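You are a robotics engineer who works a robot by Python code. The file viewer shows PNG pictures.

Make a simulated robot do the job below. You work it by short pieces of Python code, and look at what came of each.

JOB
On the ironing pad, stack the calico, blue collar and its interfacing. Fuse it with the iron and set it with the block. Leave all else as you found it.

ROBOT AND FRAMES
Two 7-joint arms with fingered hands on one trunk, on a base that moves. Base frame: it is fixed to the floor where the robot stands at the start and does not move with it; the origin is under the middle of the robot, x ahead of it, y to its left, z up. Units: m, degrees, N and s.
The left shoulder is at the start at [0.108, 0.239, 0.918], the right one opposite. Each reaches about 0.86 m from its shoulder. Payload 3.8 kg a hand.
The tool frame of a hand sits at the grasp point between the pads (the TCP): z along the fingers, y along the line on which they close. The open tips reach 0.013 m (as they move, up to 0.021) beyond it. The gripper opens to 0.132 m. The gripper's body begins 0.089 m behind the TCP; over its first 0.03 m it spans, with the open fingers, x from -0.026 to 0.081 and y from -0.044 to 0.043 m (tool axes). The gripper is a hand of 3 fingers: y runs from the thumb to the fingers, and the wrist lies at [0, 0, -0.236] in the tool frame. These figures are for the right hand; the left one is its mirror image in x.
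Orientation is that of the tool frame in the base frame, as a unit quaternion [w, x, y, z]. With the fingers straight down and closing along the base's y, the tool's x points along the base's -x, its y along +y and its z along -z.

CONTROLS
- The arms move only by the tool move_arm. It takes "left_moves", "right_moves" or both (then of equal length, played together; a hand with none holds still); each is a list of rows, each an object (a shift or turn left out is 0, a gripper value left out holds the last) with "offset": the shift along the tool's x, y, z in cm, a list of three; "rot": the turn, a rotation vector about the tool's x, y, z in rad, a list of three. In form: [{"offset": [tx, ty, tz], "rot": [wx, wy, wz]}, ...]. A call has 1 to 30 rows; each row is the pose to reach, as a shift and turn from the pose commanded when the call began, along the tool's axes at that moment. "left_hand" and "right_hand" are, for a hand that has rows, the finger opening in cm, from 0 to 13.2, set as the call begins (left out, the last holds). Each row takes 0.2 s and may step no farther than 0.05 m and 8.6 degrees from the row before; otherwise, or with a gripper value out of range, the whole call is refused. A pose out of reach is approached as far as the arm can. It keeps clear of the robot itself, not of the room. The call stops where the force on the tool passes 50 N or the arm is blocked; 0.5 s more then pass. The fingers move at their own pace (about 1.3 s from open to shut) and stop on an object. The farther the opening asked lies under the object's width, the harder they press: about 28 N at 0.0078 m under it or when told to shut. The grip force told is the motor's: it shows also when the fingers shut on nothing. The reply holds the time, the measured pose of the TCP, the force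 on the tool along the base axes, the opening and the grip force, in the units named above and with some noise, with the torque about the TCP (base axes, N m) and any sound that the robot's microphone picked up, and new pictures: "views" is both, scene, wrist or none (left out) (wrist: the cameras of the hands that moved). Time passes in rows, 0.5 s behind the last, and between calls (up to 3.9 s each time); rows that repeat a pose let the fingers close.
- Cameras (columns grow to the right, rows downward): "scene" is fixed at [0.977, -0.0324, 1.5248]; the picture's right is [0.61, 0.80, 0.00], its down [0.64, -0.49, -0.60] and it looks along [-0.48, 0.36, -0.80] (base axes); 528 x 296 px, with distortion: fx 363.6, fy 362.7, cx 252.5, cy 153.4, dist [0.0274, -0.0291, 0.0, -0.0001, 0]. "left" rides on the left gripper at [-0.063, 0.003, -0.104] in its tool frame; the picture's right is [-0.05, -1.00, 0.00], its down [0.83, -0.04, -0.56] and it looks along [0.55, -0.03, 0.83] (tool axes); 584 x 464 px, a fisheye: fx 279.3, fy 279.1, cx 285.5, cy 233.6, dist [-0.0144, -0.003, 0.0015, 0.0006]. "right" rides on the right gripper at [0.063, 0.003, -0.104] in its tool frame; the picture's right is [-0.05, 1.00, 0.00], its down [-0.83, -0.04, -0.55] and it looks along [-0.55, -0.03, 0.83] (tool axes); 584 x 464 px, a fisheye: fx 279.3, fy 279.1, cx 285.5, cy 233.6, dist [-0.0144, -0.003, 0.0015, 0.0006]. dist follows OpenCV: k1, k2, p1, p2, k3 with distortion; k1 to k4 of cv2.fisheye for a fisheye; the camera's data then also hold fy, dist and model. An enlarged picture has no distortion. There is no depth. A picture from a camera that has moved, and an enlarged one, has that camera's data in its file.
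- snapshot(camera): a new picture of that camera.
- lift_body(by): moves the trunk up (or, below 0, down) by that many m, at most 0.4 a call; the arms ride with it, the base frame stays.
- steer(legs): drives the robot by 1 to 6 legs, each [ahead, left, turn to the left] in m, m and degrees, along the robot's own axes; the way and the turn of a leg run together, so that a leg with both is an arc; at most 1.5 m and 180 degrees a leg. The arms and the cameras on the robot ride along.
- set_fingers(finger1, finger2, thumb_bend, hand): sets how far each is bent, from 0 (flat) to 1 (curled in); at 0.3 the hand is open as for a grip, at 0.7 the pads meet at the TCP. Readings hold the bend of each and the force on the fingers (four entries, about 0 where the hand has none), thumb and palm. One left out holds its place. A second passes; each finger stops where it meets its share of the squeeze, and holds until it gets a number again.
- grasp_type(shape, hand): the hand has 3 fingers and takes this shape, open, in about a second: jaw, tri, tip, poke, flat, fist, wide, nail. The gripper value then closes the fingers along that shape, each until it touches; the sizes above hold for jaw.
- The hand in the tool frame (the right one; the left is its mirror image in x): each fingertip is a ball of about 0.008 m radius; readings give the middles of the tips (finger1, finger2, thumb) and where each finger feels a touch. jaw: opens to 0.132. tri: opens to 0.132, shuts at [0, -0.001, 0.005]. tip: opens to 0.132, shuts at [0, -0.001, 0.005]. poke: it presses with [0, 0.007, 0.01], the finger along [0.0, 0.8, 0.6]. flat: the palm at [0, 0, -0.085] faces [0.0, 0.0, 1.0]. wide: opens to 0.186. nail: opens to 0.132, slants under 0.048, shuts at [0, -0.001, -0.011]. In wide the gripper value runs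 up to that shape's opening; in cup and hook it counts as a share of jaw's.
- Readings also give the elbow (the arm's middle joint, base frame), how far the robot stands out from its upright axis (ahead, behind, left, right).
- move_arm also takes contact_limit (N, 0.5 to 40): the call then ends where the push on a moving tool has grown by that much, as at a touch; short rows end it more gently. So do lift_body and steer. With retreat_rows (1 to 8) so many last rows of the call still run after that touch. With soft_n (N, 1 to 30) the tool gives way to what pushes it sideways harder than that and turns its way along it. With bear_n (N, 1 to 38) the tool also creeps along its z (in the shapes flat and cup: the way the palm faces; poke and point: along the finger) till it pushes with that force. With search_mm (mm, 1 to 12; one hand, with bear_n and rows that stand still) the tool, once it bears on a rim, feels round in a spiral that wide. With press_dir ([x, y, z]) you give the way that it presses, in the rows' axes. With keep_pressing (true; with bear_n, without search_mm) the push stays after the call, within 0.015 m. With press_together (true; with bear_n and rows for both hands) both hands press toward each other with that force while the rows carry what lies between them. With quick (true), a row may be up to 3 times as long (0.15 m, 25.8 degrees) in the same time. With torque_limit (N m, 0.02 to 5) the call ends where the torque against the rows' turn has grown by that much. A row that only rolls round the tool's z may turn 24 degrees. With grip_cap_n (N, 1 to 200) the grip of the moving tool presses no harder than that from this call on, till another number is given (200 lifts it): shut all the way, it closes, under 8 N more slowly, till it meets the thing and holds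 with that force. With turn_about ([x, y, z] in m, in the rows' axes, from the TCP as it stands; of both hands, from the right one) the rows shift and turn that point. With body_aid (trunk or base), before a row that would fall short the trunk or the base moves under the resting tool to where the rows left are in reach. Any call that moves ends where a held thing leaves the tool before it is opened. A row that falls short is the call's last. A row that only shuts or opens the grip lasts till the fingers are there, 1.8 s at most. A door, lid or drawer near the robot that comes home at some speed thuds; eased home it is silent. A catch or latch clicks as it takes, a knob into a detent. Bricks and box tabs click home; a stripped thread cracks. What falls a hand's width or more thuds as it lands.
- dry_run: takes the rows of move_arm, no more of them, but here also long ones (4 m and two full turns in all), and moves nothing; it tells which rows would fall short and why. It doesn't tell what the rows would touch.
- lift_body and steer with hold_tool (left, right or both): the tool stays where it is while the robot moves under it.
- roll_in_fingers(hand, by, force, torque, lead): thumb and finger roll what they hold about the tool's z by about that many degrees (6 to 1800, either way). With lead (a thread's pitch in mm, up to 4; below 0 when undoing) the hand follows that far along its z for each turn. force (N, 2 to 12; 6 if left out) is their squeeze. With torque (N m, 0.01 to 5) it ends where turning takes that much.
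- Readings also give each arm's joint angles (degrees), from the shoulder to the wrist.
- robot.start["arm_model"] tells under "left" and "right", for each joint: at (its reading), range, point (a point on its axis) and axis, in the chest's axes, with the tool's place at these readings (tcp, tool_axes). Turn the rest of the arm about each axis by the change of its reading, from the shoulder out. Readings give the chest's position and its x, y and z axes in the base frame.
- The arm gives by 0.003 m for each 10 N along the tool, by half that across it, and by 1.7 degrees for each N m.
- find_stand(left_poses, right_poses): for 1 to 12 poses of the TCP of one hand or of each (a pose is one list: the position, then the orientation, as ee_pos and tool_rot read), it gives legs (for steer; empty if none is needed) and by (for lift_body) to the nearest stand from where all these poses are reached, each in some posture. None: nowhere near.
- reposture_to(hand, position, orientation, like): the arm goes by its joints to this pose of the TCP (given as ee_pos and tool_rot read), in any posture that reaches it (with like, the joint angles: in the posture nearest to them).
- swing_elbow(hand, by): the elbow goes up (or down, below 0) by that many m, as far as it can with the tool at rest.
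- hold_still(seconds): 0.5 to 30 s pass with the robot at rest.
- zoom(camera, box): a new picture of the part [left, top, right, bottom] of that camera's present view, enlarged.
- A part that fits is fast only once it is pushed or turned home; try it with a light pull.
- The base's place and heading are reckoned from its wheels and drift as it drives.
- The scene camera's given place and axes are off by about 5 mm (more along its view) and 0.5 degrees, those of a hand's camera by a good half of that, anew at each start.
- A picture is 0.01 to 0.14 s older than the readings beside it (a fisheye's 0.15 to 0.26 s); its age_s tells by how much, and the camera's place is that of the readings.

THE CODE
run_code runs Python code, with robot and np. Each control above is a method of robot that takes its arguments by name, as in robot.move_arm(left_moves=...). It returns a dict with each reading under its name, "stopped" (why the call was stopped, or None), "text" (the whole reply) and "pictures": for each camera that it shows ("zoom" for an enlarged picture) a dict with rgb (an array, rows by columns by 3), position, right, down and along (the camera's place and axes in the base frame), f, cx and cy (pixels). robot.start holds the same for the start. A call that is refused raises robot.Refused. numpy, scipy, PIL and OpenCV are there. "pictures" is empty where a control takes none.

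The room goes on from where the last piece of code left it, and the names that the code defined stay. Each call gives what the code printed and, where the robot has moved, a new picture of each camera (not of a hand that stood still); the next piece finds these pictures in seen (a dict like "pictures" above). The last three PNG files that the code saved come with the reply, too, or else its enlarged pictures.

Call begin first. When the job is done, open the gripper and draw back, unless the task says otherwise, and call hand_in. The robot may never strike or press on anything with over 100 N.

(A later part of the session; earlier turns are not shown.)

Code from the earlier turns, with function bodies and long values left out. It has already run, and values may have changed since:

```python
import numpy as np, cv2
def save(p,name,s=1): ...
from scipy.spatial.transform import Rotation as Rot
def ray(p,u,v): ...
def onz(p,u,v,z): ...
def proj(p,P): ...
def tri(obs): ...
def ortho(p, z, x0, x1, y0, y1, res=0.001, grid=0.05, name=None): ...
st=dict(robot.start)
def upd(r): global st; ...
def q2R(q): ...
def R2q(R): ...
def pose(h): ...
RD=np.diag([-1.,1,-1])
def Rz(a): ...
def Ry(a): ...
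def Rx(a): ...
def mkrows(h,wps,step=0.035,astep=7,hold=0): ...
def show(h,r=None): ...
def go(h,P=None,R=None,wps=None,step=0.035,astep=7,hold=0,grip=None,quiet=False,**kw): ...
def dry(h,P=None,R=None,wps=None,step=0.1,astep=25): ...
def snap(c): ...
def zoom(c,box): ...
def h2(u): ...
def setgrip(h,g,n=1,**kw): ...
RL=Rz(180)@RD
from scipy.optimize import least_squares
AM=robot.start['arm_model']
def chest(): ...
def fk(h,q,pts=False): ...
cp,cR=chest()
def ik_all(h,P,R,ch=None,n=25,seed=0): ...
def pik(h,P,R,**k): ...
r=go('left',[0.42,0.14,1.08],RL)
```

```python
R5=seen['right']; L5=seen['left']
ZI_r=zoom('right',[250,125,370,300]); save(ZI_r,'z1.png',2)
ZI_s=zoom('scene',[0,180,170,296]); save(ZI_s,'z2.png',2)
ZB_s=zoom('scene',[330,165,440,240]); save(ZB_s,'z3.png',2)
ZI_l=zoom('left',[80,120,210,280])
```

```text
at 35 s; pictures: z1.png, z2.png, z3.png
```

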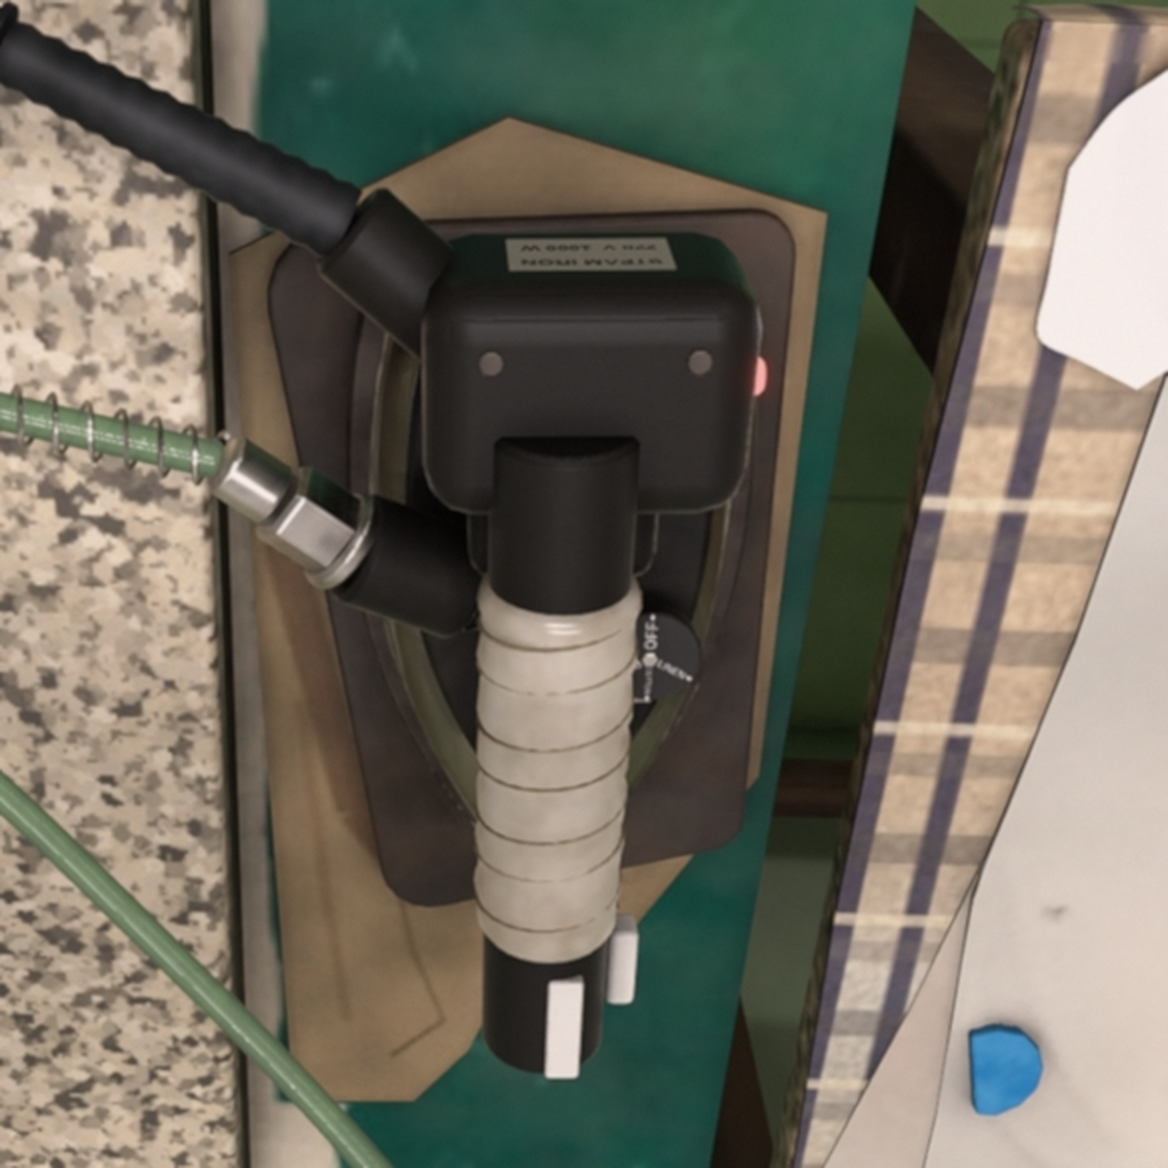

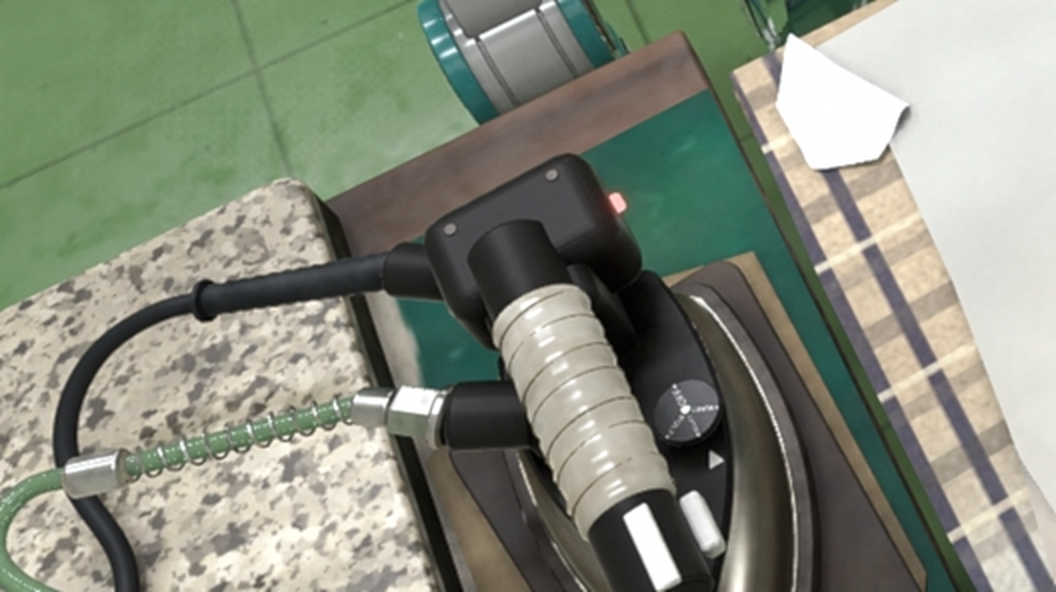

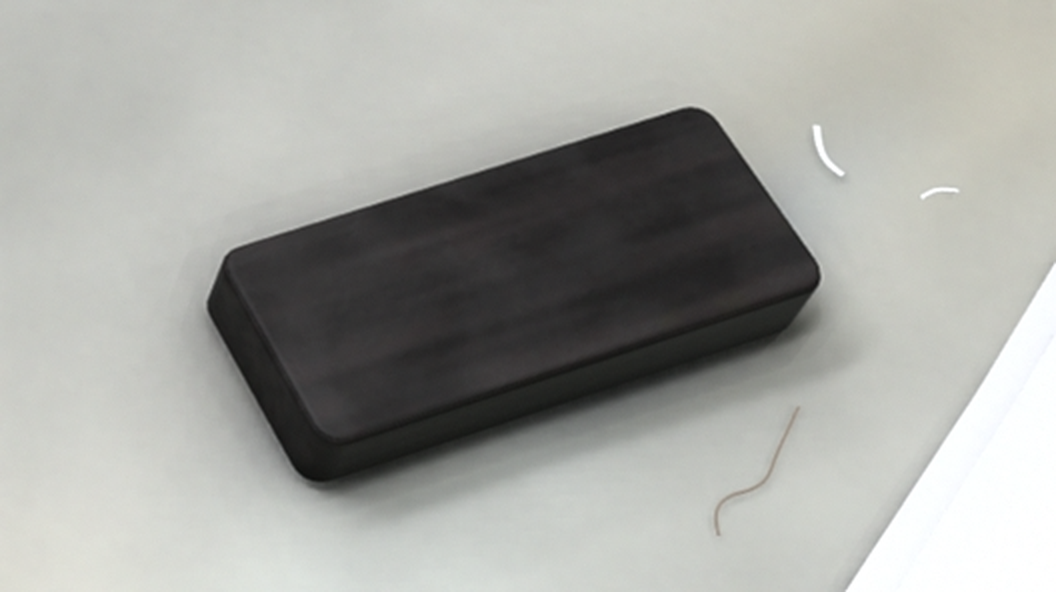

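```python
def base(): return np.array(st['robot x, y, heading'],float)
def drive_to(x,y,hd,**kw):
    b=base(); a=np.radians(b[2]); d=np.array([x-b[0],y-b[1]])
    legs=[]
    dh=hd-b[2]
    if abs(dh)>0.5:
        legs.append([0,0,float(dh)]); a=np.radians(hd)
    legs.append([float(d[0]*np.cos(a)+d[1]*np.sin(a)),float(-d[0]*np.sin(a)+d[1]*np.cos(a)),0])
    r=upd(robot.steer(legs=legs,**kw)); print('base',st['robot x, y, heading'],st['stopped'],'t',st['clock']); return r
r=drive_to(-0.05,-0.475,-4.5); show('left',r); show('right')
```

```text
base [-0.0539, -0.4733, -4.8] None t 39.7
t=39.7 left pos [ 0.3766 -0.3725  1.0802] q [-0.001  0.999 -0.043  0.001] F [-0.5, 0.0, 0.1] M [0.02, -0.01, 0.01] gap 0.1319 grip 0.1 stop None
t=39.7 right pos [ 0.3556 -0.6532  1.0774] q [ 0.     0.042  0.999 -0.005] F [0.0, 0.5, -0.9] M [0.03, 0.02, 0.01] gap 0.1305 grip 0.1 stop None
at 40 s; pictures: scene, right, left
```

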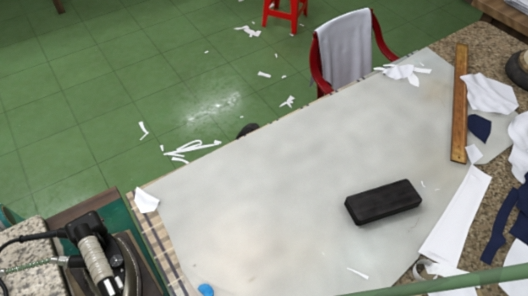

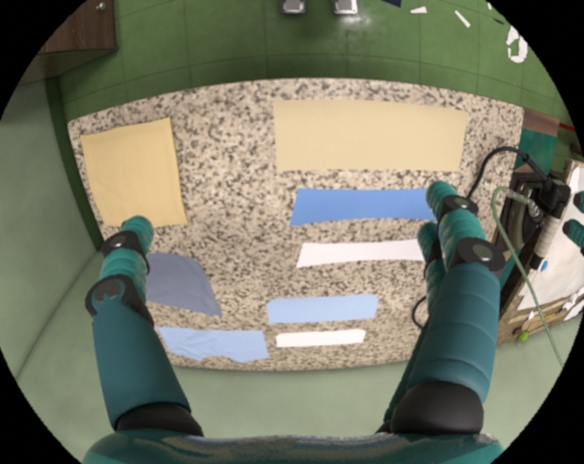

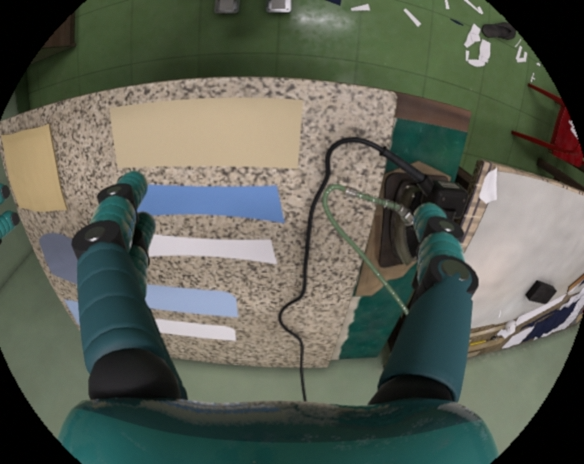

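```python
def rows_n(h,wps,ns,hold=0):
    p0,Ra=pose(h); rows=[]; pp,Rp=p0,Ra
    for (P,R),n in zip(wps,ns):
        P=pp if P is None else np.array(P,float); R=Rp if R is None else R
        rv=Rot.from_matrix(Rp.T@R).as_rotvec()
        for i in range(1,n+1):
            t=i/n; p=pp+(P-pp)*t; Ri=Rp@Rot.from_rotvec(rv*t).as_matrix()
            rows.append({'offset':[float(a) for a in Ra.T@(p-p0)*100],'rot':[float(a) for a in Rot.from_matrix(Ra.T@Ri).as_rotvec()]})
        pp,Rp=P,R
    return rows+[rows[-1]]*hold
def go2(wl,wr,step=0.03,astep=6,hold=0,gl=None,gr=None,quiet=False,dryrun=False,**kw):
    ns=[]
    prev={'left':pose('left'),'right':pose('right')}
    for a,b in zip(wl,wr):
        n=1
        for h,(P,R) in(('left',a),('right',b)):
            pp,Rp=prev[h]; P=pp if P is None else np.array(P,float); R=Rp if R is None else R
            n=max(n,int(np.ceil(np.linalg.norm(P-pp)/step)),int(np.ceil(np.degrees(Rot.from_matrix(Rp.T@R).magnitude())/astep))); prev[h]=(P,R)
        ns.append(n)
    a=dict(left_moves=rows_n('left',wl,ns,hold),right_moves=rows_n('right',wr,ns,hold))
    if dryrun: print(robot.dry_run(**a)['text']); return
    if gl is not None: a['left_hand']=gl
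    if gr is not None: a['right_hand']=gr
    r=upd(robot.move_arm(**a,**kw))
    if not quiet: show('left',r); show('right')
    return r
def frame(c,ang):
    a=np.radians(ang); ex=np.array([np.cos(a),np.sin(a),0]); ey=np.array([-np.sin(a),np.cos(a),0]); c=np.array([c[0],c[1],0.])
    return lambda dx,dy,z: c+ex*dx+ey*dy+np.array([0,0,z])
F=frame((0.409,-0.5115),-4.5); A=-4.5
r=go2([(F(0,0.125,0.88),Rz(A)@RL)],[(F(0,-0.125,0.88),Rz(A)@RD)],gl=6,gr=6,hold=2,views='wrist')
La,Ra_=r['pictures']['left'],r['pictures']['right']
ortho(La,0.775,0.3,0.7,-0.72,-0.3,res=0.0006,name='o1.png'); ortho(Ra_,0.775,0.3,0.7,-0.72,-0.3,res=0.0006,name='o2.png')
```

```text
t=41.9 left pos [ 0.4187 -0.3851  0.8813] q [ 0.     0.999 -0.039 -0.001] F [0.3, 0.7, 0.1] M [-0.03, -0.01, -0.01] gap 0.0597 grip 0.0 stop None
t=41.9 right pos [ 0.3972 -0.6344  0.8811] q [0.001 0.037 0.999 0.001] F [-0.1, 0.1, 0.1] M [0.02, 0.0, -0.01] gap 0.0593 grip 0.1 stop None
at 42 s; pictures: scene, right, left, o1.png, o2.png
```

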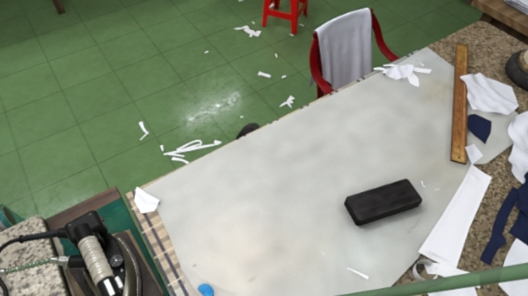

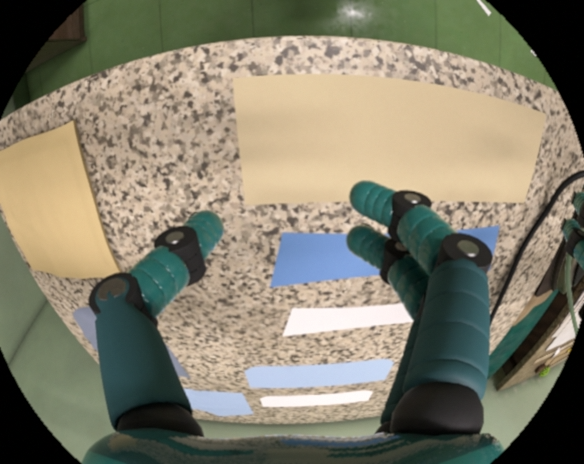

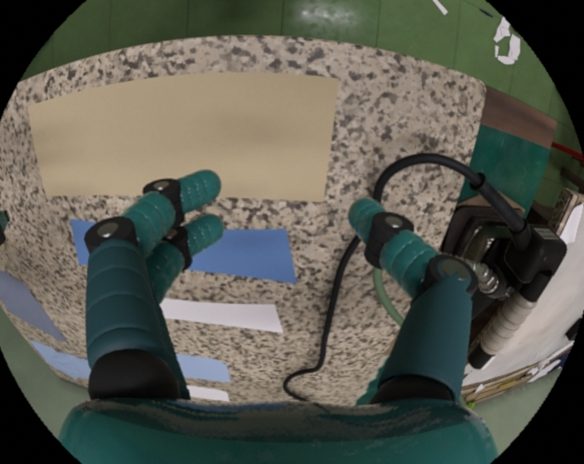

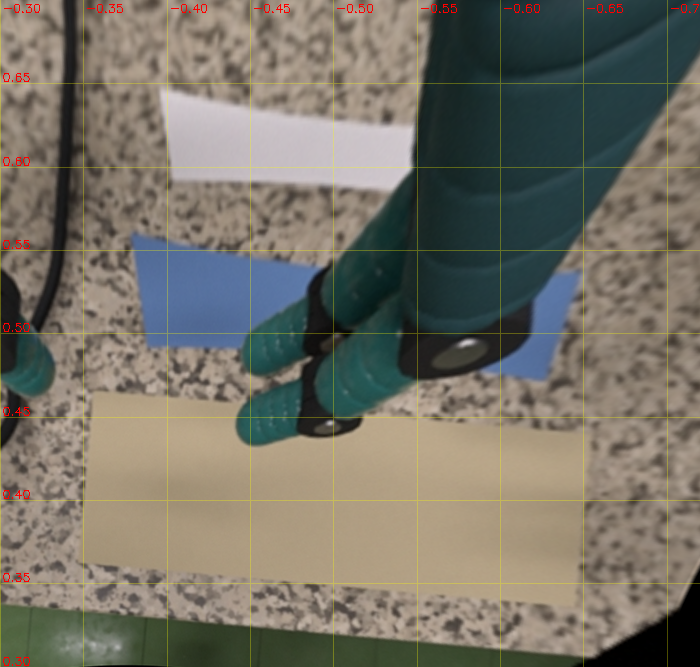

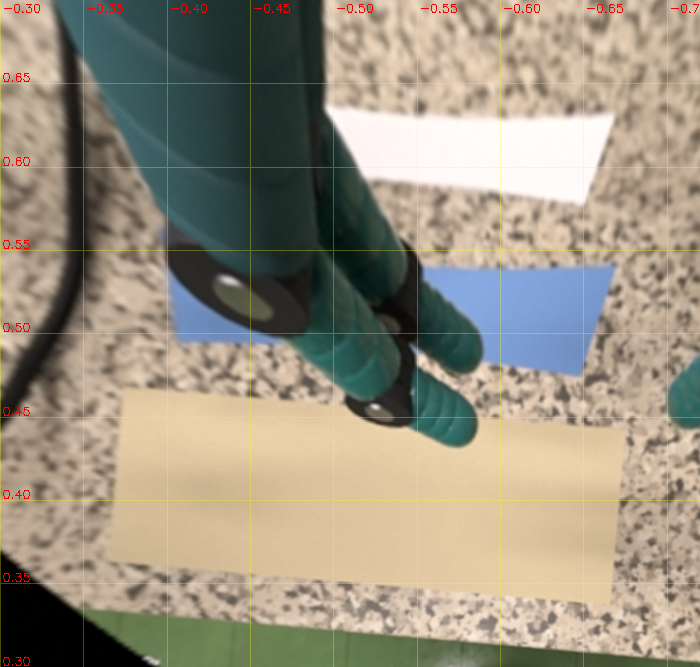

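```python
for k,a,b in [('NL',(338,78),(546,114)),('FL',(325,201),(526,203)),('NR',(29,104),(234,78)),('FR',(46,195),(245,204))]:
    X,e=tri([(La,*a),(Ra_,*b)]); print(k,np.round(X,4),e)
r=go2([(F(0,0.125,0.80),Rz(A)@RL)],[(F(0,-0.125,0.80),Rz(A)@RD)],gl=3.5,gr=3.5,hold=1)
r=go('right',F(0,-0.12,0.76),Rz(A)@RD,step=0.003,contact_limit=2); print(r['text'])
```

```text
NL [ 0.3645 -0.3442  0.7602] [0.0015, 0.0015]
FL [ 0.4752 -0.3519  0.761 ] [0.0025, 0.0025]
NR [ 0.3353 -0.6682  0.7529] [0.0025, 0.0025]
FR [ 0.4484 -0.6786  0.7571] [0.0023, 0.0023]
t=43.2 left pos [ 0.4174 -0.3892  0.7997] q [ 0.     0.999 -0.039 -0.001] F [-0.9, 0.5, 0.7] M [0.03, 0.01, -0.02] gap 0.0332 grip 0.1 stop None
t=43.2 right pos [ 0.3983 -0.6355  0.7997] q [-0.002  0.041  0.999 -0.002] F [-0.2, 0.4, 0.4] M [0.0, 0.01, 0.01] gap 0.0349 grip 0.1 stop None
t=46.2 right pos [ 0.3999 -0.633   0.77  ] q [-0.002  0.041  0.999 -0.002] F [-0.3, -0.6, 0.1] M [0.01, 0.03, 0.01] gap 0.0353 grip 0.0 stop stopped in row 13 (right hand): the force on the tool changed by as much as was asked; the commanded pose now lies on the row's line, as far along as the tool got
clock: 46.2
left_ee_pos: [0.4174, -0.3893, 0.7998]
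left_tool_rot: [0.0, 0.999, -0.039, -0.001]
left_ft_force: [1.2, -1.0, 0.3]
left_moment: [0.01, 0.04, 0.01]
left_finger_gap: 0.0348
left_grasp_force: 0.1
left_shape: jaw
left_bend: [0.6, 0.6, 0.59]
left_finger forces: [0.0, 0.0, 0.1, 0.0, 0.1, 0.0]
left_fingertips: [[-0.0117, 0.0245, 0.0047], [0.0124, 0.0248, 0.0056], [0.0002, -0.0273, 0.0047]]
left_joint angles: [109.2, 53.4, -103.4, 105.3, 91.6, -61.7, -16.3]
left_elbow: [0.3361, -0.1366, 1.1804]
right_ee_pos: [0.3999, -0.633, 0.77]
right_tool_rot: [-0.002, 0.041, 0.999, -0.002]
right_ft_force: [-0.3, -0.6, 0.1]
right_moment: [0.01, 0.03, 0.01]
right_finger_gap: 0.0353
right_grasp_force: 0.0
right_shape: jaw
right_bend: [0.6, 0.6, 0.59]
right_finger forces: [0.0, 0.0, 0.0, 0.1, 0.0, 0.0]
right_fingertips: [[0.0116, 0.0255, 0.0051], [-0.0122, 0.0244, 0.0049], [-0.0006, -0.0255, 0.004]]
right_joint angles: [93.8, 50.8, -87.0, 101.9, 81.6, -71.9, -17.0]
right_elbow: [0.2675, -0.8832, 1.1041]
right joints allow a turn about the tool's z of: [190.0, -150.0]
trunk travel left (down, up): [-0.428, 0.054]
robot x, y, heading: [-0.0539, -0.4729, -4.8]
stands out: [0.512, 0.28, 0.443, 0.447]
chest position: [-0.0328, -0.4787, 1.1322]
chest axes: [[0.9391, -0.0792, -0.3344], [0.084, 0.9965, 0.0], [0.3332, -0.0281, 0.9424]]
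stopped in row 13 (right hand): the force on the tool changed by as much as was asked; the commanded pose now lies on the row's line, as far along as the tool got
at 46 s; pictures: scene, right, left
```

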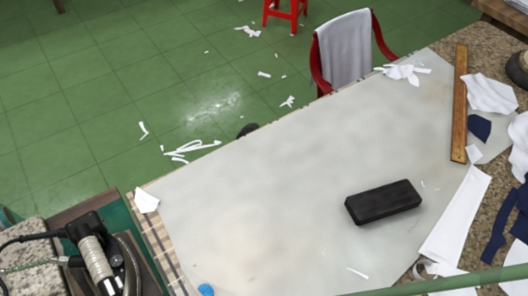

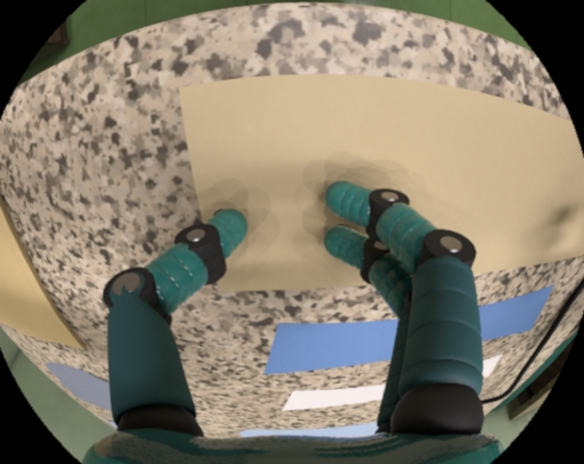

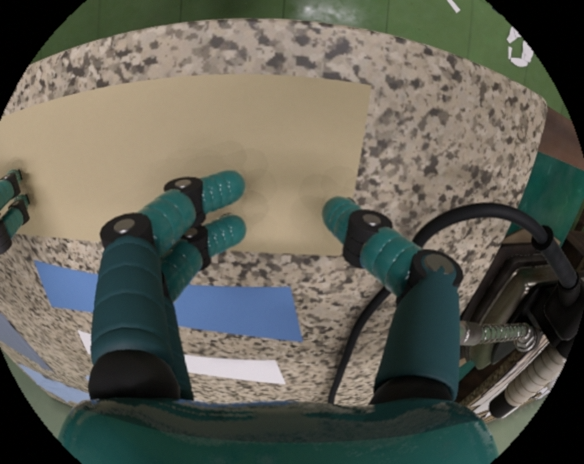

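```python
r=upd(robot.move_arm(right_moves=[{}]*6,bear_n=3)); show('right',r); print(st['right_finger forces'])
r=go('right',F(0,-0.125,0.79),Rz(A)@RD,quiet=True)
r=go('left',F(0,0.125,0.776),Rz(A)@RL,step=0.01,quiet=True)
r=upd(robot.move_arm(left_moves=[{}]*10,bear_n=3)); show('left',r); print(st['left_finger forces'])
r=go('left',F(0,0.125,0.79),Rz(A)@RL,quiet=True)
```

```text
t=47.5 right pos [ 0.3996 -0.6334  0.7699] q [-0.002  0.042  0.999  0.001] F [0.0, 0.2, 3.0] M [0.09, -0.03, -0.05] gap 0.0354 grip 0.1 stop None
[0.1, 0.1, 0.1, 0.1, 0.0, 0.0]
t=51.4 left pos [ 0.4195 -0.3866  0.7703] q [ 0.     0.999 -0.038  0.001] F [-0.3, -0.1, 3.4] M [-0.08, 0.01, 0.01] gap 0.035 grip 0.1 stop None
[0.0, 0.1, 0.0, 0.0, 0.0, 0.0]
at 52 s; pictures: scene, right, left
```

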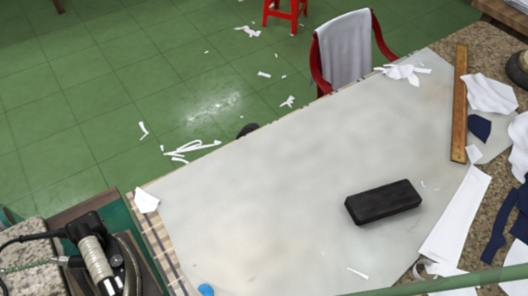

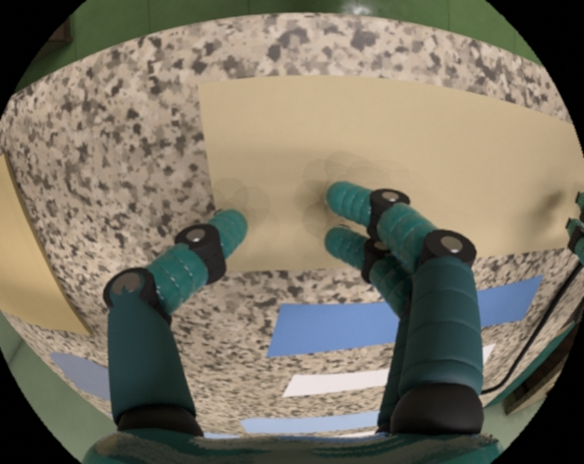

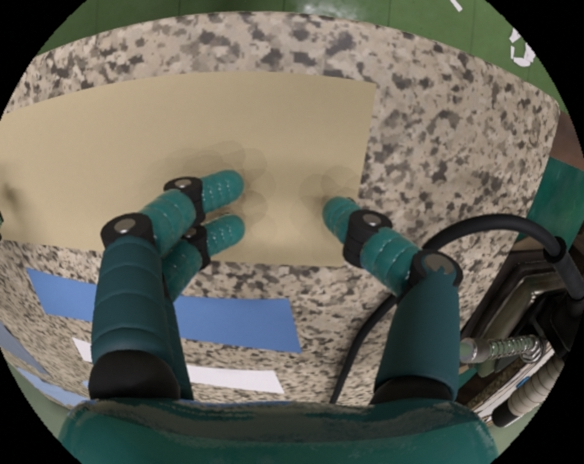

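```python
ZC=0.757
def mean_pose(n=4):
    acc={'left':([],[]),'right':([],[])}
    for i in range(n):
        r=upd(robot.hold_still(seconds=0.5))
        for h in acc:
            p,R=pose(h); acc[h][0].append(p); acc[h][1].append(R)
    return {h:(np.mean(a[0],0),Rot.from_matrix(np.array(a[1])).mean().as_matrix(),np.std(a[0],0)) for h,a in acc.items()}
CAL=[]
def calshot():
    mp=mean_pose(4)
    for h in('left','right'):
        rr=robot.snapshot(camera=h); p=rr['pictures'][h]
        CAL.append((h,p,mp[h][0],mp[h][1],{k:v for k,v in rr.items() if k!='pictures'}))
    return mp
print(calshot())
print(CAL[0][4].keys())
for dx,dy,z,yaw,pit,rol in [(0.02,0.11,0.84,0,0,0),(0.0,0.12,0.86,25,0,0),(0.0,0.12,0.86,-30,0,0),(0.03,0.10,0.93,0,18,0),(0.0,0.11,0.88,0,0,-15),(-0.02,0.12,0.83,0,-12,0)]:
    go2([(F(dx,dy,z),Rz(A+yaw)@Ry(pit)@Rx(rol)@RL)],[(F(dx,-dy,z),Rz(A-yaw)@Ry(pit)@Rx(-rol)@RD)],quiet=True,hold=1)
    if st['stopped']: print(st['stopped']); break
    calshot()
go2([(F(0,0.12,0.85),Rz(A)@RL)],[(F(0,-0.12,0.85),Rz(A)@RD)])
print(len(CAL))
```

```text
{'left': (array([ 0.41955, -0.3868 ,  0.78735]), array([[ 9.96798726e-01, -7.99518208e-02,  8.00318527e-05],
       [-7.99518208e-02, -9.96796725e-01,  1.99879552e-03],
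       [-8.00318527e-05, -1.99879552e-03, -9.99997999e-01]]), array([5.e-05, 0.e+00, 5.e-05])), 'right': (array([ 0.397625, -0.6353  ,  0.787625]), array([[-0.99726027,  0.0739726 ,  0.        ],
       [ 0.0739726 ,  0.99726027,  0.        ],
       [ 0.        ,  0.        , -1.        ]]), array([4.33012702e-05, 0.00000000e+00, 4.33012702e-05]))}
dict_keys(['stopped', 'text', 'taken'])
t=76.8 left pos [ 0.4178 -0.3922  0.8509] q [-0.002  0.999 -0.04   0.   ] F [-0.5, 0.5, 0.1] M [0.0, -0.03, 0.02] gap 0.0341 grip 0.1 stop None
t=76.8 right pos [ 0.3978 -0.6304  0.8506] q [ 0.001  0.037  0.999 -0.002] F [0.1, 0.4, 0.0] M [0.0, -0.02, 0.0] gap 0.0356 grip 0.1 stop None
14
at 77 s; pictures: scene, right, left
```

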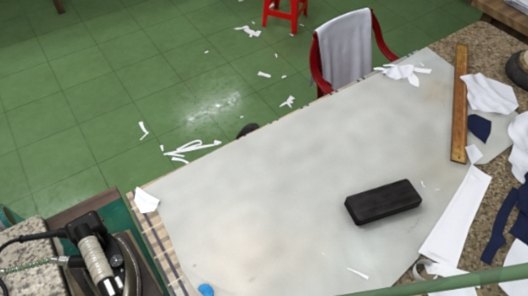

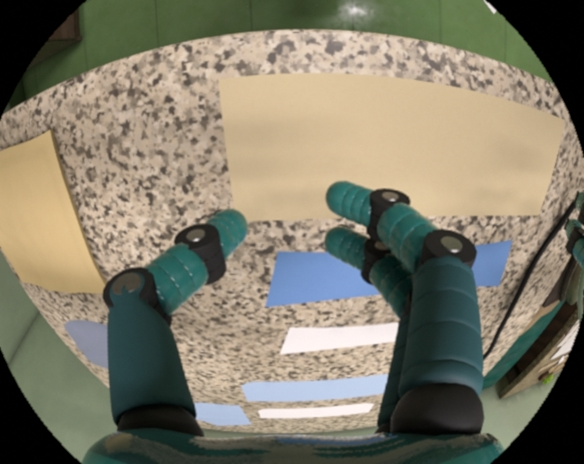

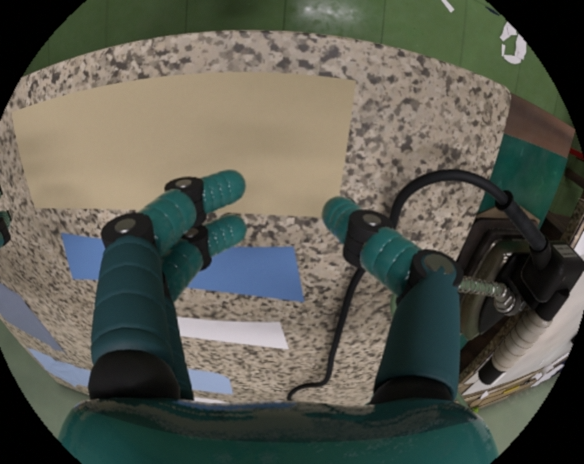

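```python
def rays(p,uv):
    uv=np.asarray(uv,float); fx=p['f']; fy=p.get('fy',fx)
    xd=(uv[:,0]-p['cx'])/fx; yd=(uv[:,1]-p['cy'])/fy
    if p.get('model')=='fisheye':
        td=np.hypot(xd,yd); th=td.copy(); k=p['dist']
        for _ in range(12): th=td/(1+k[0]*th**2+k[1]*th**4+k[2]*th**6+k[3]*th**8)
        s=np.sin(th)/np.maximum(td,1e-9); return np.stack([xd*s,yd*s,np.cos(th)],1)
    d=np.stack([xd,yd,np.ones_like(xd)],1); return d/np.linalg.norm(d,axis=1,keepdims=True)
def camR(p): return np.array([p['right'],p['down'],p['along']]).T
sift=cv2.SIFT_create(nfeatures=3000,contrastThreshold=0.02)
X0,X1,Y0,Y1,RES=0.30,0.70,-0.85,-0.2,0.0008
feat=[]
for h,p,_,_,_ in CAL:
    im=ortho(p,ZC,X0,X1,Y0,Y1,res=RES,grid=0); g=cv2.cvtColor(im,cv2.COLOR_RGB2GRAY)
    kp,de=sift.detectAndCompute(g,None); pts=np.array([k.pt for k in kp])
    W=np.stack([X1-pts[:,1]*RES,Y1-pts[:,0]*RES,np.full(len(pts),ZC)],1)
    ok=(W[:,0]>0.36+0.078*(W[:,1]+0.2))&(W[:,1]<-0.23)
    feat.append((W[ok],de[ok],rays(p,proj(p,W[ok]))))
bf=cv2.BFMatcher(); MM=[]
for i in range(len(CAL)):
    for j in range(i+1,len(CAL)):
        ms=[m for m,n in bf.knnMatch(feat[i][1],feat[j][1],k=2) if m.distance<0.7*n.distance]
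        a=np.array([m.queryIdx for m in ms],int); b=np.array([m.trainIdx for m in ms],int)
        if len(a)<5: continue
        ok=np.linalg.norm(feat[i][0][a]-feat[j][0][b],axis=1)<0.012
        if ok.sum()>=8: MM.append((i,j,a[ok][:80],b[ok][:80]))
print(len(MM),sum(len(m[2]) for m in MM))
def hit(i,idx,x,z):
    h,p=CAL[i][:2]; d=x[:6] if h=='left' else x[6:12]
    R=camR(p); o=np.array(p['position'])+R@d[3:]; w=feat[i][2][idx]@(R@Rot.from_rotvec(d[:3]).as_matrix()).T
    return (o+w*((z-o[2])/w[:,2])[:,None])[:,:2]
def resid(x):
    out=[(hit(i,a,x,ZC+x[12])-hit(j,b,x,ZC+x[12])).ravel()*1000 for i,j,a,b in MM]
    return np.concatenate(out+[x[:12]*100])
print('before',np.median(np.abs(resid(np.zeros(13)))))
s=least_squares(resid,np.zeros(13),loss='soft_l1',f_scale=0.5,x_scale=0.001)
print('after',np.median(np.abs(s.fun)),np.round(s.x*1000,2))
```

```text
91 7280
before 1.6067327428728184
after 0.7333147189730327 [-2.44  3.2   2.26  0.98  2.77 -2.37 -2.34 -1.57  2.52 -0.05 -2.17 -1.05
 -0.62]
at 77 s; pictures: none, as the robot has not moved
```

```python
N=len(CAL)
def hit2(i,idx,x):
    h,p=CAL[i][:2]; d=x[:6] if h=='left' else x[6:12]; e=x[13+6*i:19+6*i]
    R=camR(p); o=np.array(p['position'])+R@d[3:]+e[3:]; w=feat[i][2][idx]@(Rot.from_rotvec(e[:3]).as_matrix()@R@Rot.from_rotvec(d[:3]).as_matrix()).T
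    return (o+w*((ZC+x[12]-o[2])/w[:,2])[:,None])[:,:2]
def resid2(x):
    out=[(hit2(i,a[:30],x)-hit2(j,b[:30],x)).ravel()*1000 for i,j,a,b in MM]
    return np.concatenate(out+[x[:12]*100,x[12:13]*1000,x[13:]*500])
s2=least_squares(resid2,np.r_[s.x,np.zeros(6*N)],loss='soft_l1',f_scale=0.5,x_scale=0.001,max_nfev=25)
print('after',np.median(np.abs(s2.fun)),np.round(s2.x[:13]*1000,2))
for i in range(N): print(CAL[i][0],np.round(s2.x[13+6*i:19+6*i]*1000,1))
```

```text
after 0.0606285462679268 [ -1.99   2.74   2.48 -41.7  -11.03 147.24  -0.83  -1.09   2.6   98.74
 -14.77 145.27   0.62]
left [  0.5  -0.4   0.1  -1.4 -11.1  44.6]
right [ 2.3  0.7 -1.4  1.6  9.1 43.6]
left [ -0.4  -0.1   0.6 -11.   -0.2   9.6]
right [ -1.   -1.2  -0.  -12.6   2.4   9.6]
left [ -0.9   0.3   0.1 -15.6 -25.4  -2.6]
right [  0.4  -0.4   0.1 -35.1  31.7  -2.3]
left [ 1.1 -0.4  0.9 25.1 -0.3 -3.2]
right [ 0.3 -0.2  1.  54.2 -0.6 -1.1]
left [  0.2   0.5  -0.5   2.5   5.1 -39.2]
right [  0.1   0.7   0.8   0.2  -5.5 -40.4]
left [  0.1  -0.8  -0.6   3.6  13.2 -29.3]
right [ -0.7   0.7  -0.1  -0.1 -12.2 -41.2]
left [-0.8 -0.2 -0.6 -0.3 -9.5  9.3]
right [-0.1 -0.5 -0.4  0.2  7.   8.2]
at 77 s; pictures: none, as the robot has not moved
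```

```python
def cam2(i,x):
    h,p=CAL[i][:2]; d=x[:6] if h=='left' else x[6:12]; e=x[13+6*i:19+6*i]
    R=camR(p); return np.array(p['position'])+R@d[3:]+e[3:], Rot.from_rotvec(e[:3]).as_matrix()@R@Rot.from_rotvec(d[:3]).as_matrix()
def resid2(x):
    C=[cam2(i,x) for i in range(N)]; out=[]
    for i,j,a,b in MM:
        a=a[::3]; b=b[::3]
        oi,Ri=C[i]; oj,Rj=C[j]
        wi=feat[i][2][a]@Ri.T; wj=feat[j][2][b]@Rj.T
        Pi=oi+wi*((ZC+x[12]-oi[2])/wi[:,2])[:,None]; Pj=oj+wj*((ZC+x[12]-oj[2])/wj[:,2])[:,None]
        P=(Pi+Pj)/2
        for o,w in((oi,wi),(oj,wj)):
            d=P-o; d/=np.linalg.norm(d,axis=1,keepdims=True); out.append(((d-w)*280).ravel())
    return np.concatenate(out+[x[:12]*100,x[12:13]*1000,x[13:]*500])
s2=least_squares(resid2,np.r_[s.x,np.zeros(6*N)],loss='soft_l1',f_scale=0.5,x_scale=0.001,max_nfev=25)
print('after',np.median(np.abs(s2.fun)),np.round(s2.x[:13]*1000,2))
for i in range(N): print(CAL[i][0],np.round(s2.x[13+6*i:19+6*i]*1000,1))
```

```text
after 0.04169487298265384 [-2.48  3.35  2.25  1.04  3.18 -2.77 -1.44 -0.78  2.24  0.07 -1.72 -1.21
 -0.02]
left [ 1.9 -0.6  0.3 -0.8  0.2  0.6]
right [ 1.4  0.3 -1.4 -0.2 -0.3 -0.1]
left [-0.3 -0.1  0.8  1.1  0.7  0.4]
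right [-1.1 -0.7 -0.1 -0.5  0.5 -0.3]
left [-1.1  1.   0.1 -0.2 -0.6 -0.4]
right [ 0.5 -0.6 -0.2  0.4 -0.5 -0.2]
left [ 0.7 -0.8  0.9 -0.6 -0.  -0.3]
right [ 0.2 -0.3  1.   0.4 -0.5  0.9]
left [-0.1  0.1 -0.5  0.7  0.3  0.1]
right [ 0.1  0.8  0.7 -0.6  0.4 -1. ]
left [-0.3 -0.8 -0.8  0.9  0.2 -0.1]
right [-0.4  0.3  0.2 -0.   0.1  0.5]
left [-0.7  0.1 -0.8 -0.4 -0.6 -0.3]
right [-0.2 -0.1 -0.5  0.2  0.1  0.4]
at 77 s; pictures: none, as the robot has not moved
```

```python
DEL={'left':s2.x[:6].copy(),'right':s2.x[6:12].copy()}
MOUNT={}
for h in DEL:
    MOUNT[h]=Rot.from_matrix(np.array([c[3].T@camR(c[1]) for c in CAL if c[0]==h])).mean().as_matrix()
def fix(p,h,Rc=None):
    q=dict(p)
    if Rc is None: Rc=camR(p) if p.get('model')=='fisheye' else pose(h)[1]@MOUNT[h]
    d=DEL[h]; W=Rc@Rot.from_rotvec(d[:3]).as_matrix()@Rc.T
    q['position']=np.array(p['position'])+Rc@d[3:]
    for k in('right','down','along'): q[k]=W@np.array(p[k])
    return q
def cam(h): return fix(snap(h),h)
def zm(h,box):
    z=zoom(h,box); return z if h=='scene' else fix(z,h)
def zoom_at(h,pts,pad=8,p=None):
    p=p or snap(h); uv=proj(p,np.array(pts)); a=uv.min(0)-pad; b=uv.max(0)+pad
    H,W=p['rgb'].shape[:2]
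    return zm(h,[max(0,a[0]),max(0,a[1]),min(W,b[0]),min(H,b[1])])
def settle2(Pl,Rl,Pr,Rr,n=2,tol=0.0007):
    for i in range(n):
        if max(np.linalg.norm(pose('left')[0]-Pl),np.linalg.norm(pose('right')[0]-Pr))<tol: break
        go2([(Pl,Rl)],[(Pr,Rr)],quiet=True,hold=1)
go2([(F(0.02,0.10,1.0),Rz(A)@RL)],[(F(0.02,-0.10,1.0),Rz(A)@RD)],gl=13,gr=13,hold=6,quiet=True)
Lb=cam('left'); Rb=cam('right')
ortho(Lb,ZC,0.3,0.72,-0.72,-0.3,res=0.0005,name='o1.png'); ortho(Rb,ZC,0.3,0.72,-0.72,-0.3,res=0.0005,name='o2.png')
```

```text
at 79 s; pictures: scene, right, left, o1.png, o2.png
```

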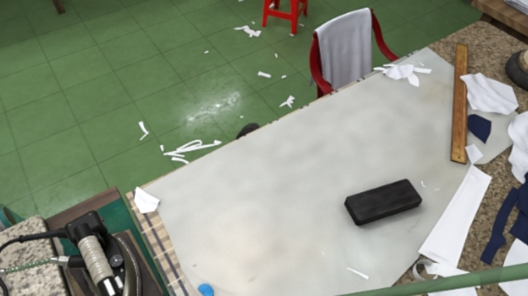

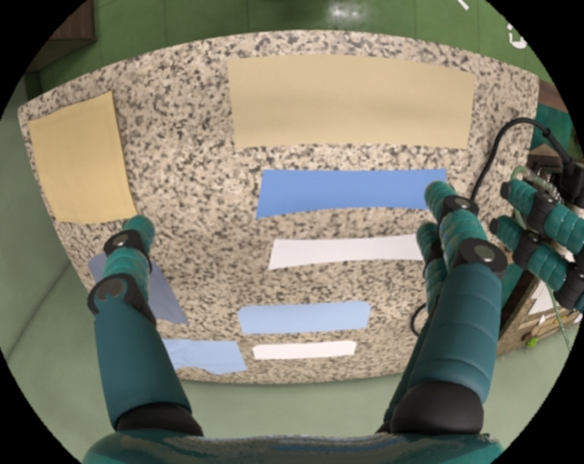

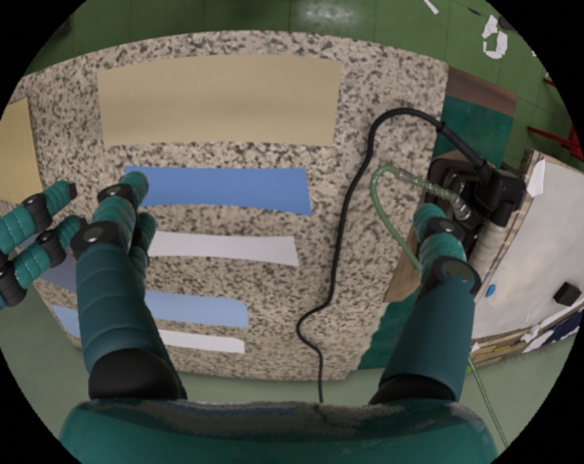

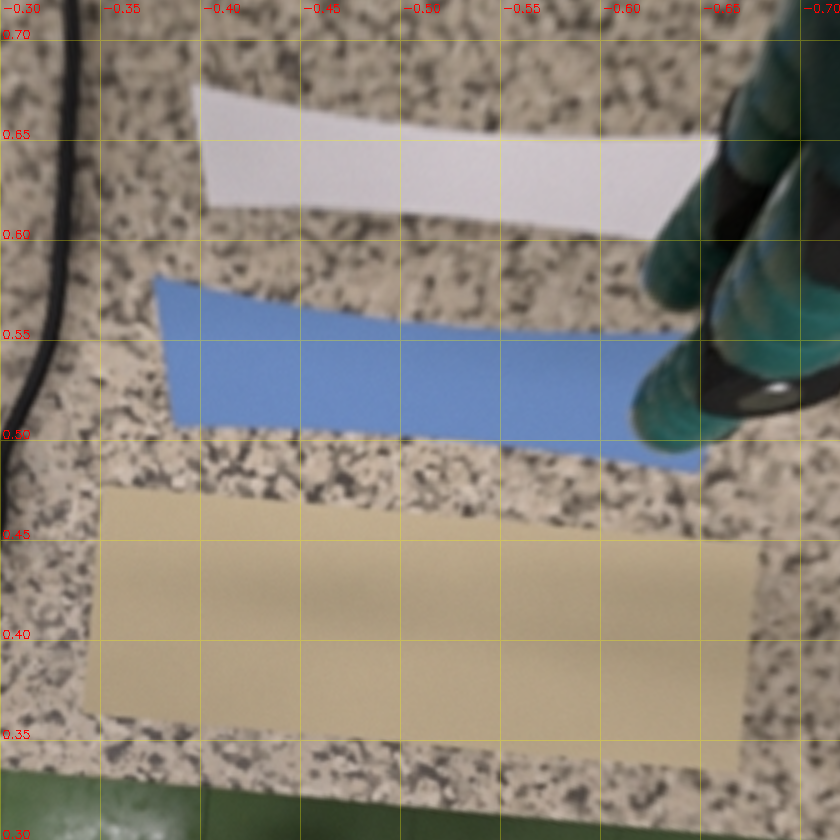

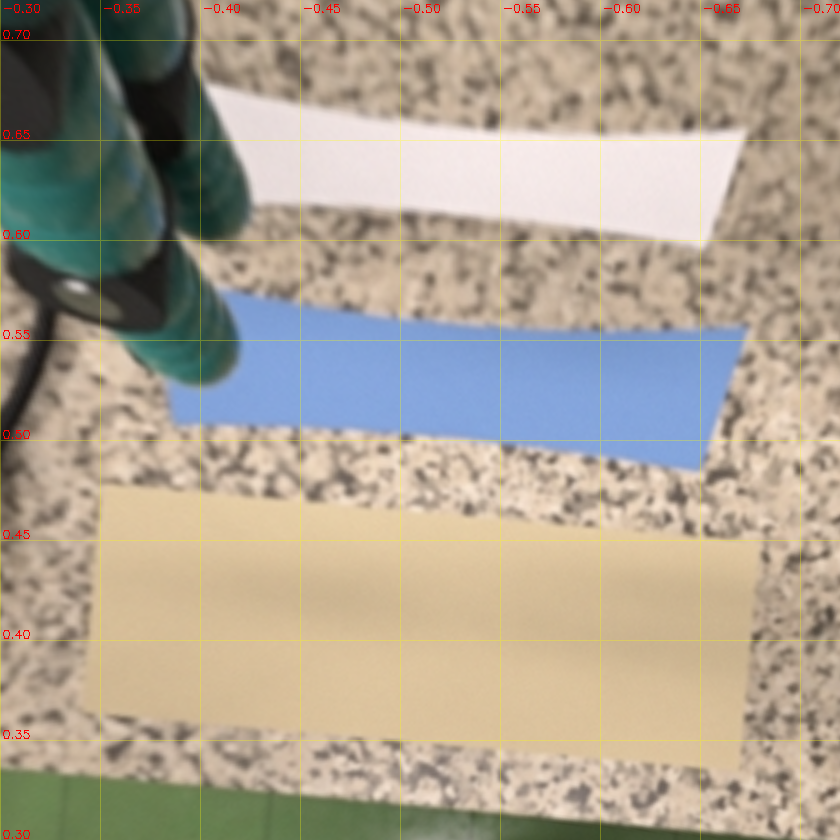

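```python
A=-5.0; F=frame((0.4064,-0.5108),A)
TIL=1.2
def HL(a): return Rz(a)@Rx(-TIL)@RL
def HR(a): return Rz(a)@Rx(TIL)@RD
print('right thumb lower?',(HR(0)@np.array([0,-0.025,0]))[2],'left',(HL(0)@np.array([0,-0.025,0]))[2])
go2([(F(0,0.128,0.85),HL(A))],[(F(0,-0.128,0.85),HR(A))],gl=3.0,gr=3.0,hold=4,quiet=True)
go2([(F(0,0.128,0.79),HL(A))],[(F(0,-0.128,0.775),HR(A))],hold=1,quiet=True)
settle2(F(0,0.128,0.79),HL(A),F(0,-0.128,0.775),HR(A))
r=upd(robot.move_arm(right_moves=[{}]*8,bear_n=4)); show('right',r); print(st['right_fingertips'])
p1=snap('right')
r=upd(robot.move_arm(right_moves=[{}]*6,right_hand=0,bear_n=4)); show('right',r); print(st['right_fingertips'],st['right_finger forces'])
save(zoom('right',[170,90,420,300]),'z1.png',1.5)
```

```text
right thumb lower? -0.000523560497083924 left -0.000523560497083924
t=86.1 right pos [ 0.3955 -0.6373  0.7704] q [0.    0.043 0.999 0.008] F [0.6, -0.3, 3.4] M [-0.11, 0.0, 0.04] gap 0.0294 grip 0.0 stop None
[[0.0117, 0.0234, 0.0048], [-0.0117, 0.0223, 0.0049], [0.0002, -0.0244, 0.0042]]
t=88.4 right pos [ 0.3958 -0.6372  0.7706] q [0.    0.043 0.999 0.011] F [-0.8, -0.7, 3.0] M [-0.02, 0.01, 0.01] gap 0.0 grip 27.7 stop None
[[0.0124, 0.0015, 0.0046], [-0.0124, 0.0047, 0.0049], [-0.0002, -0.0056, 0.0027]] [0.0, 0.1, 0.0, 0.0, 0.0, 0.0]
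at 89 s; pictures: scene, right, left, z1.png
```

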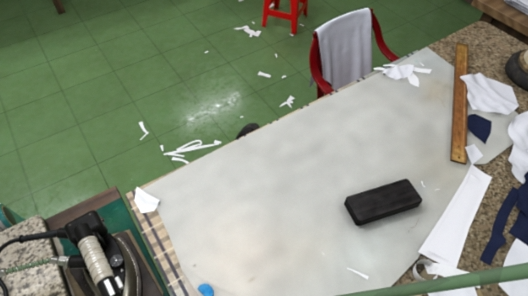

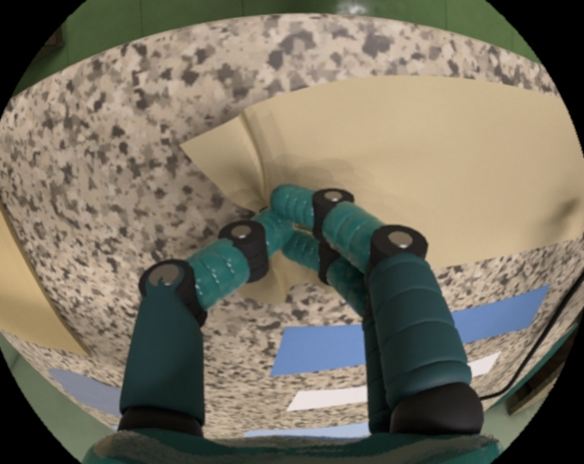

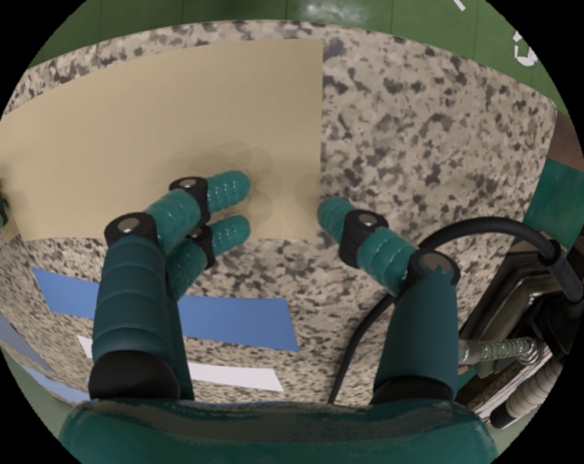

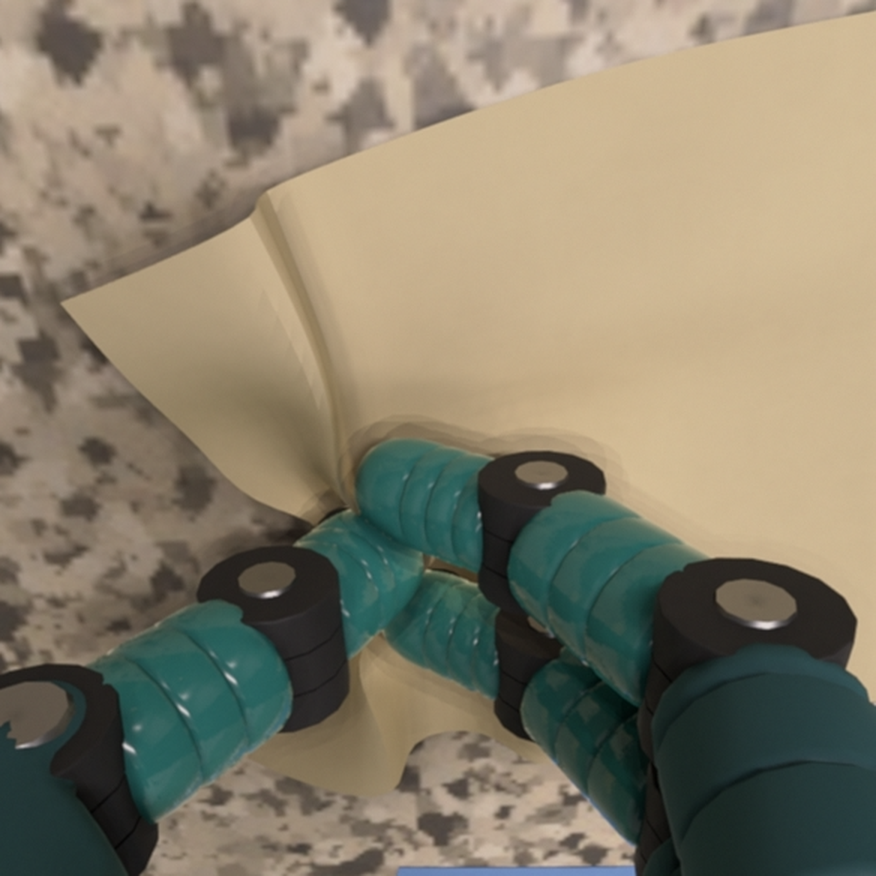

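```python
go('left',F(0,0.128,0.85),HL(A),hold=1,quiet=True)
Lb=cam('left'); ortho(Lb,ZC,0.3,0.6,-0.72,-0.3,res=0.0004,name='o1.png')
Rb=cam('right'); ortho(Rb,ZC,0.3,0.6,-0.72,-0.3,res=0.0004,name='o2.png')
```

```text
at 90 s; pictures: scene, left, o1.png, o2.png
```

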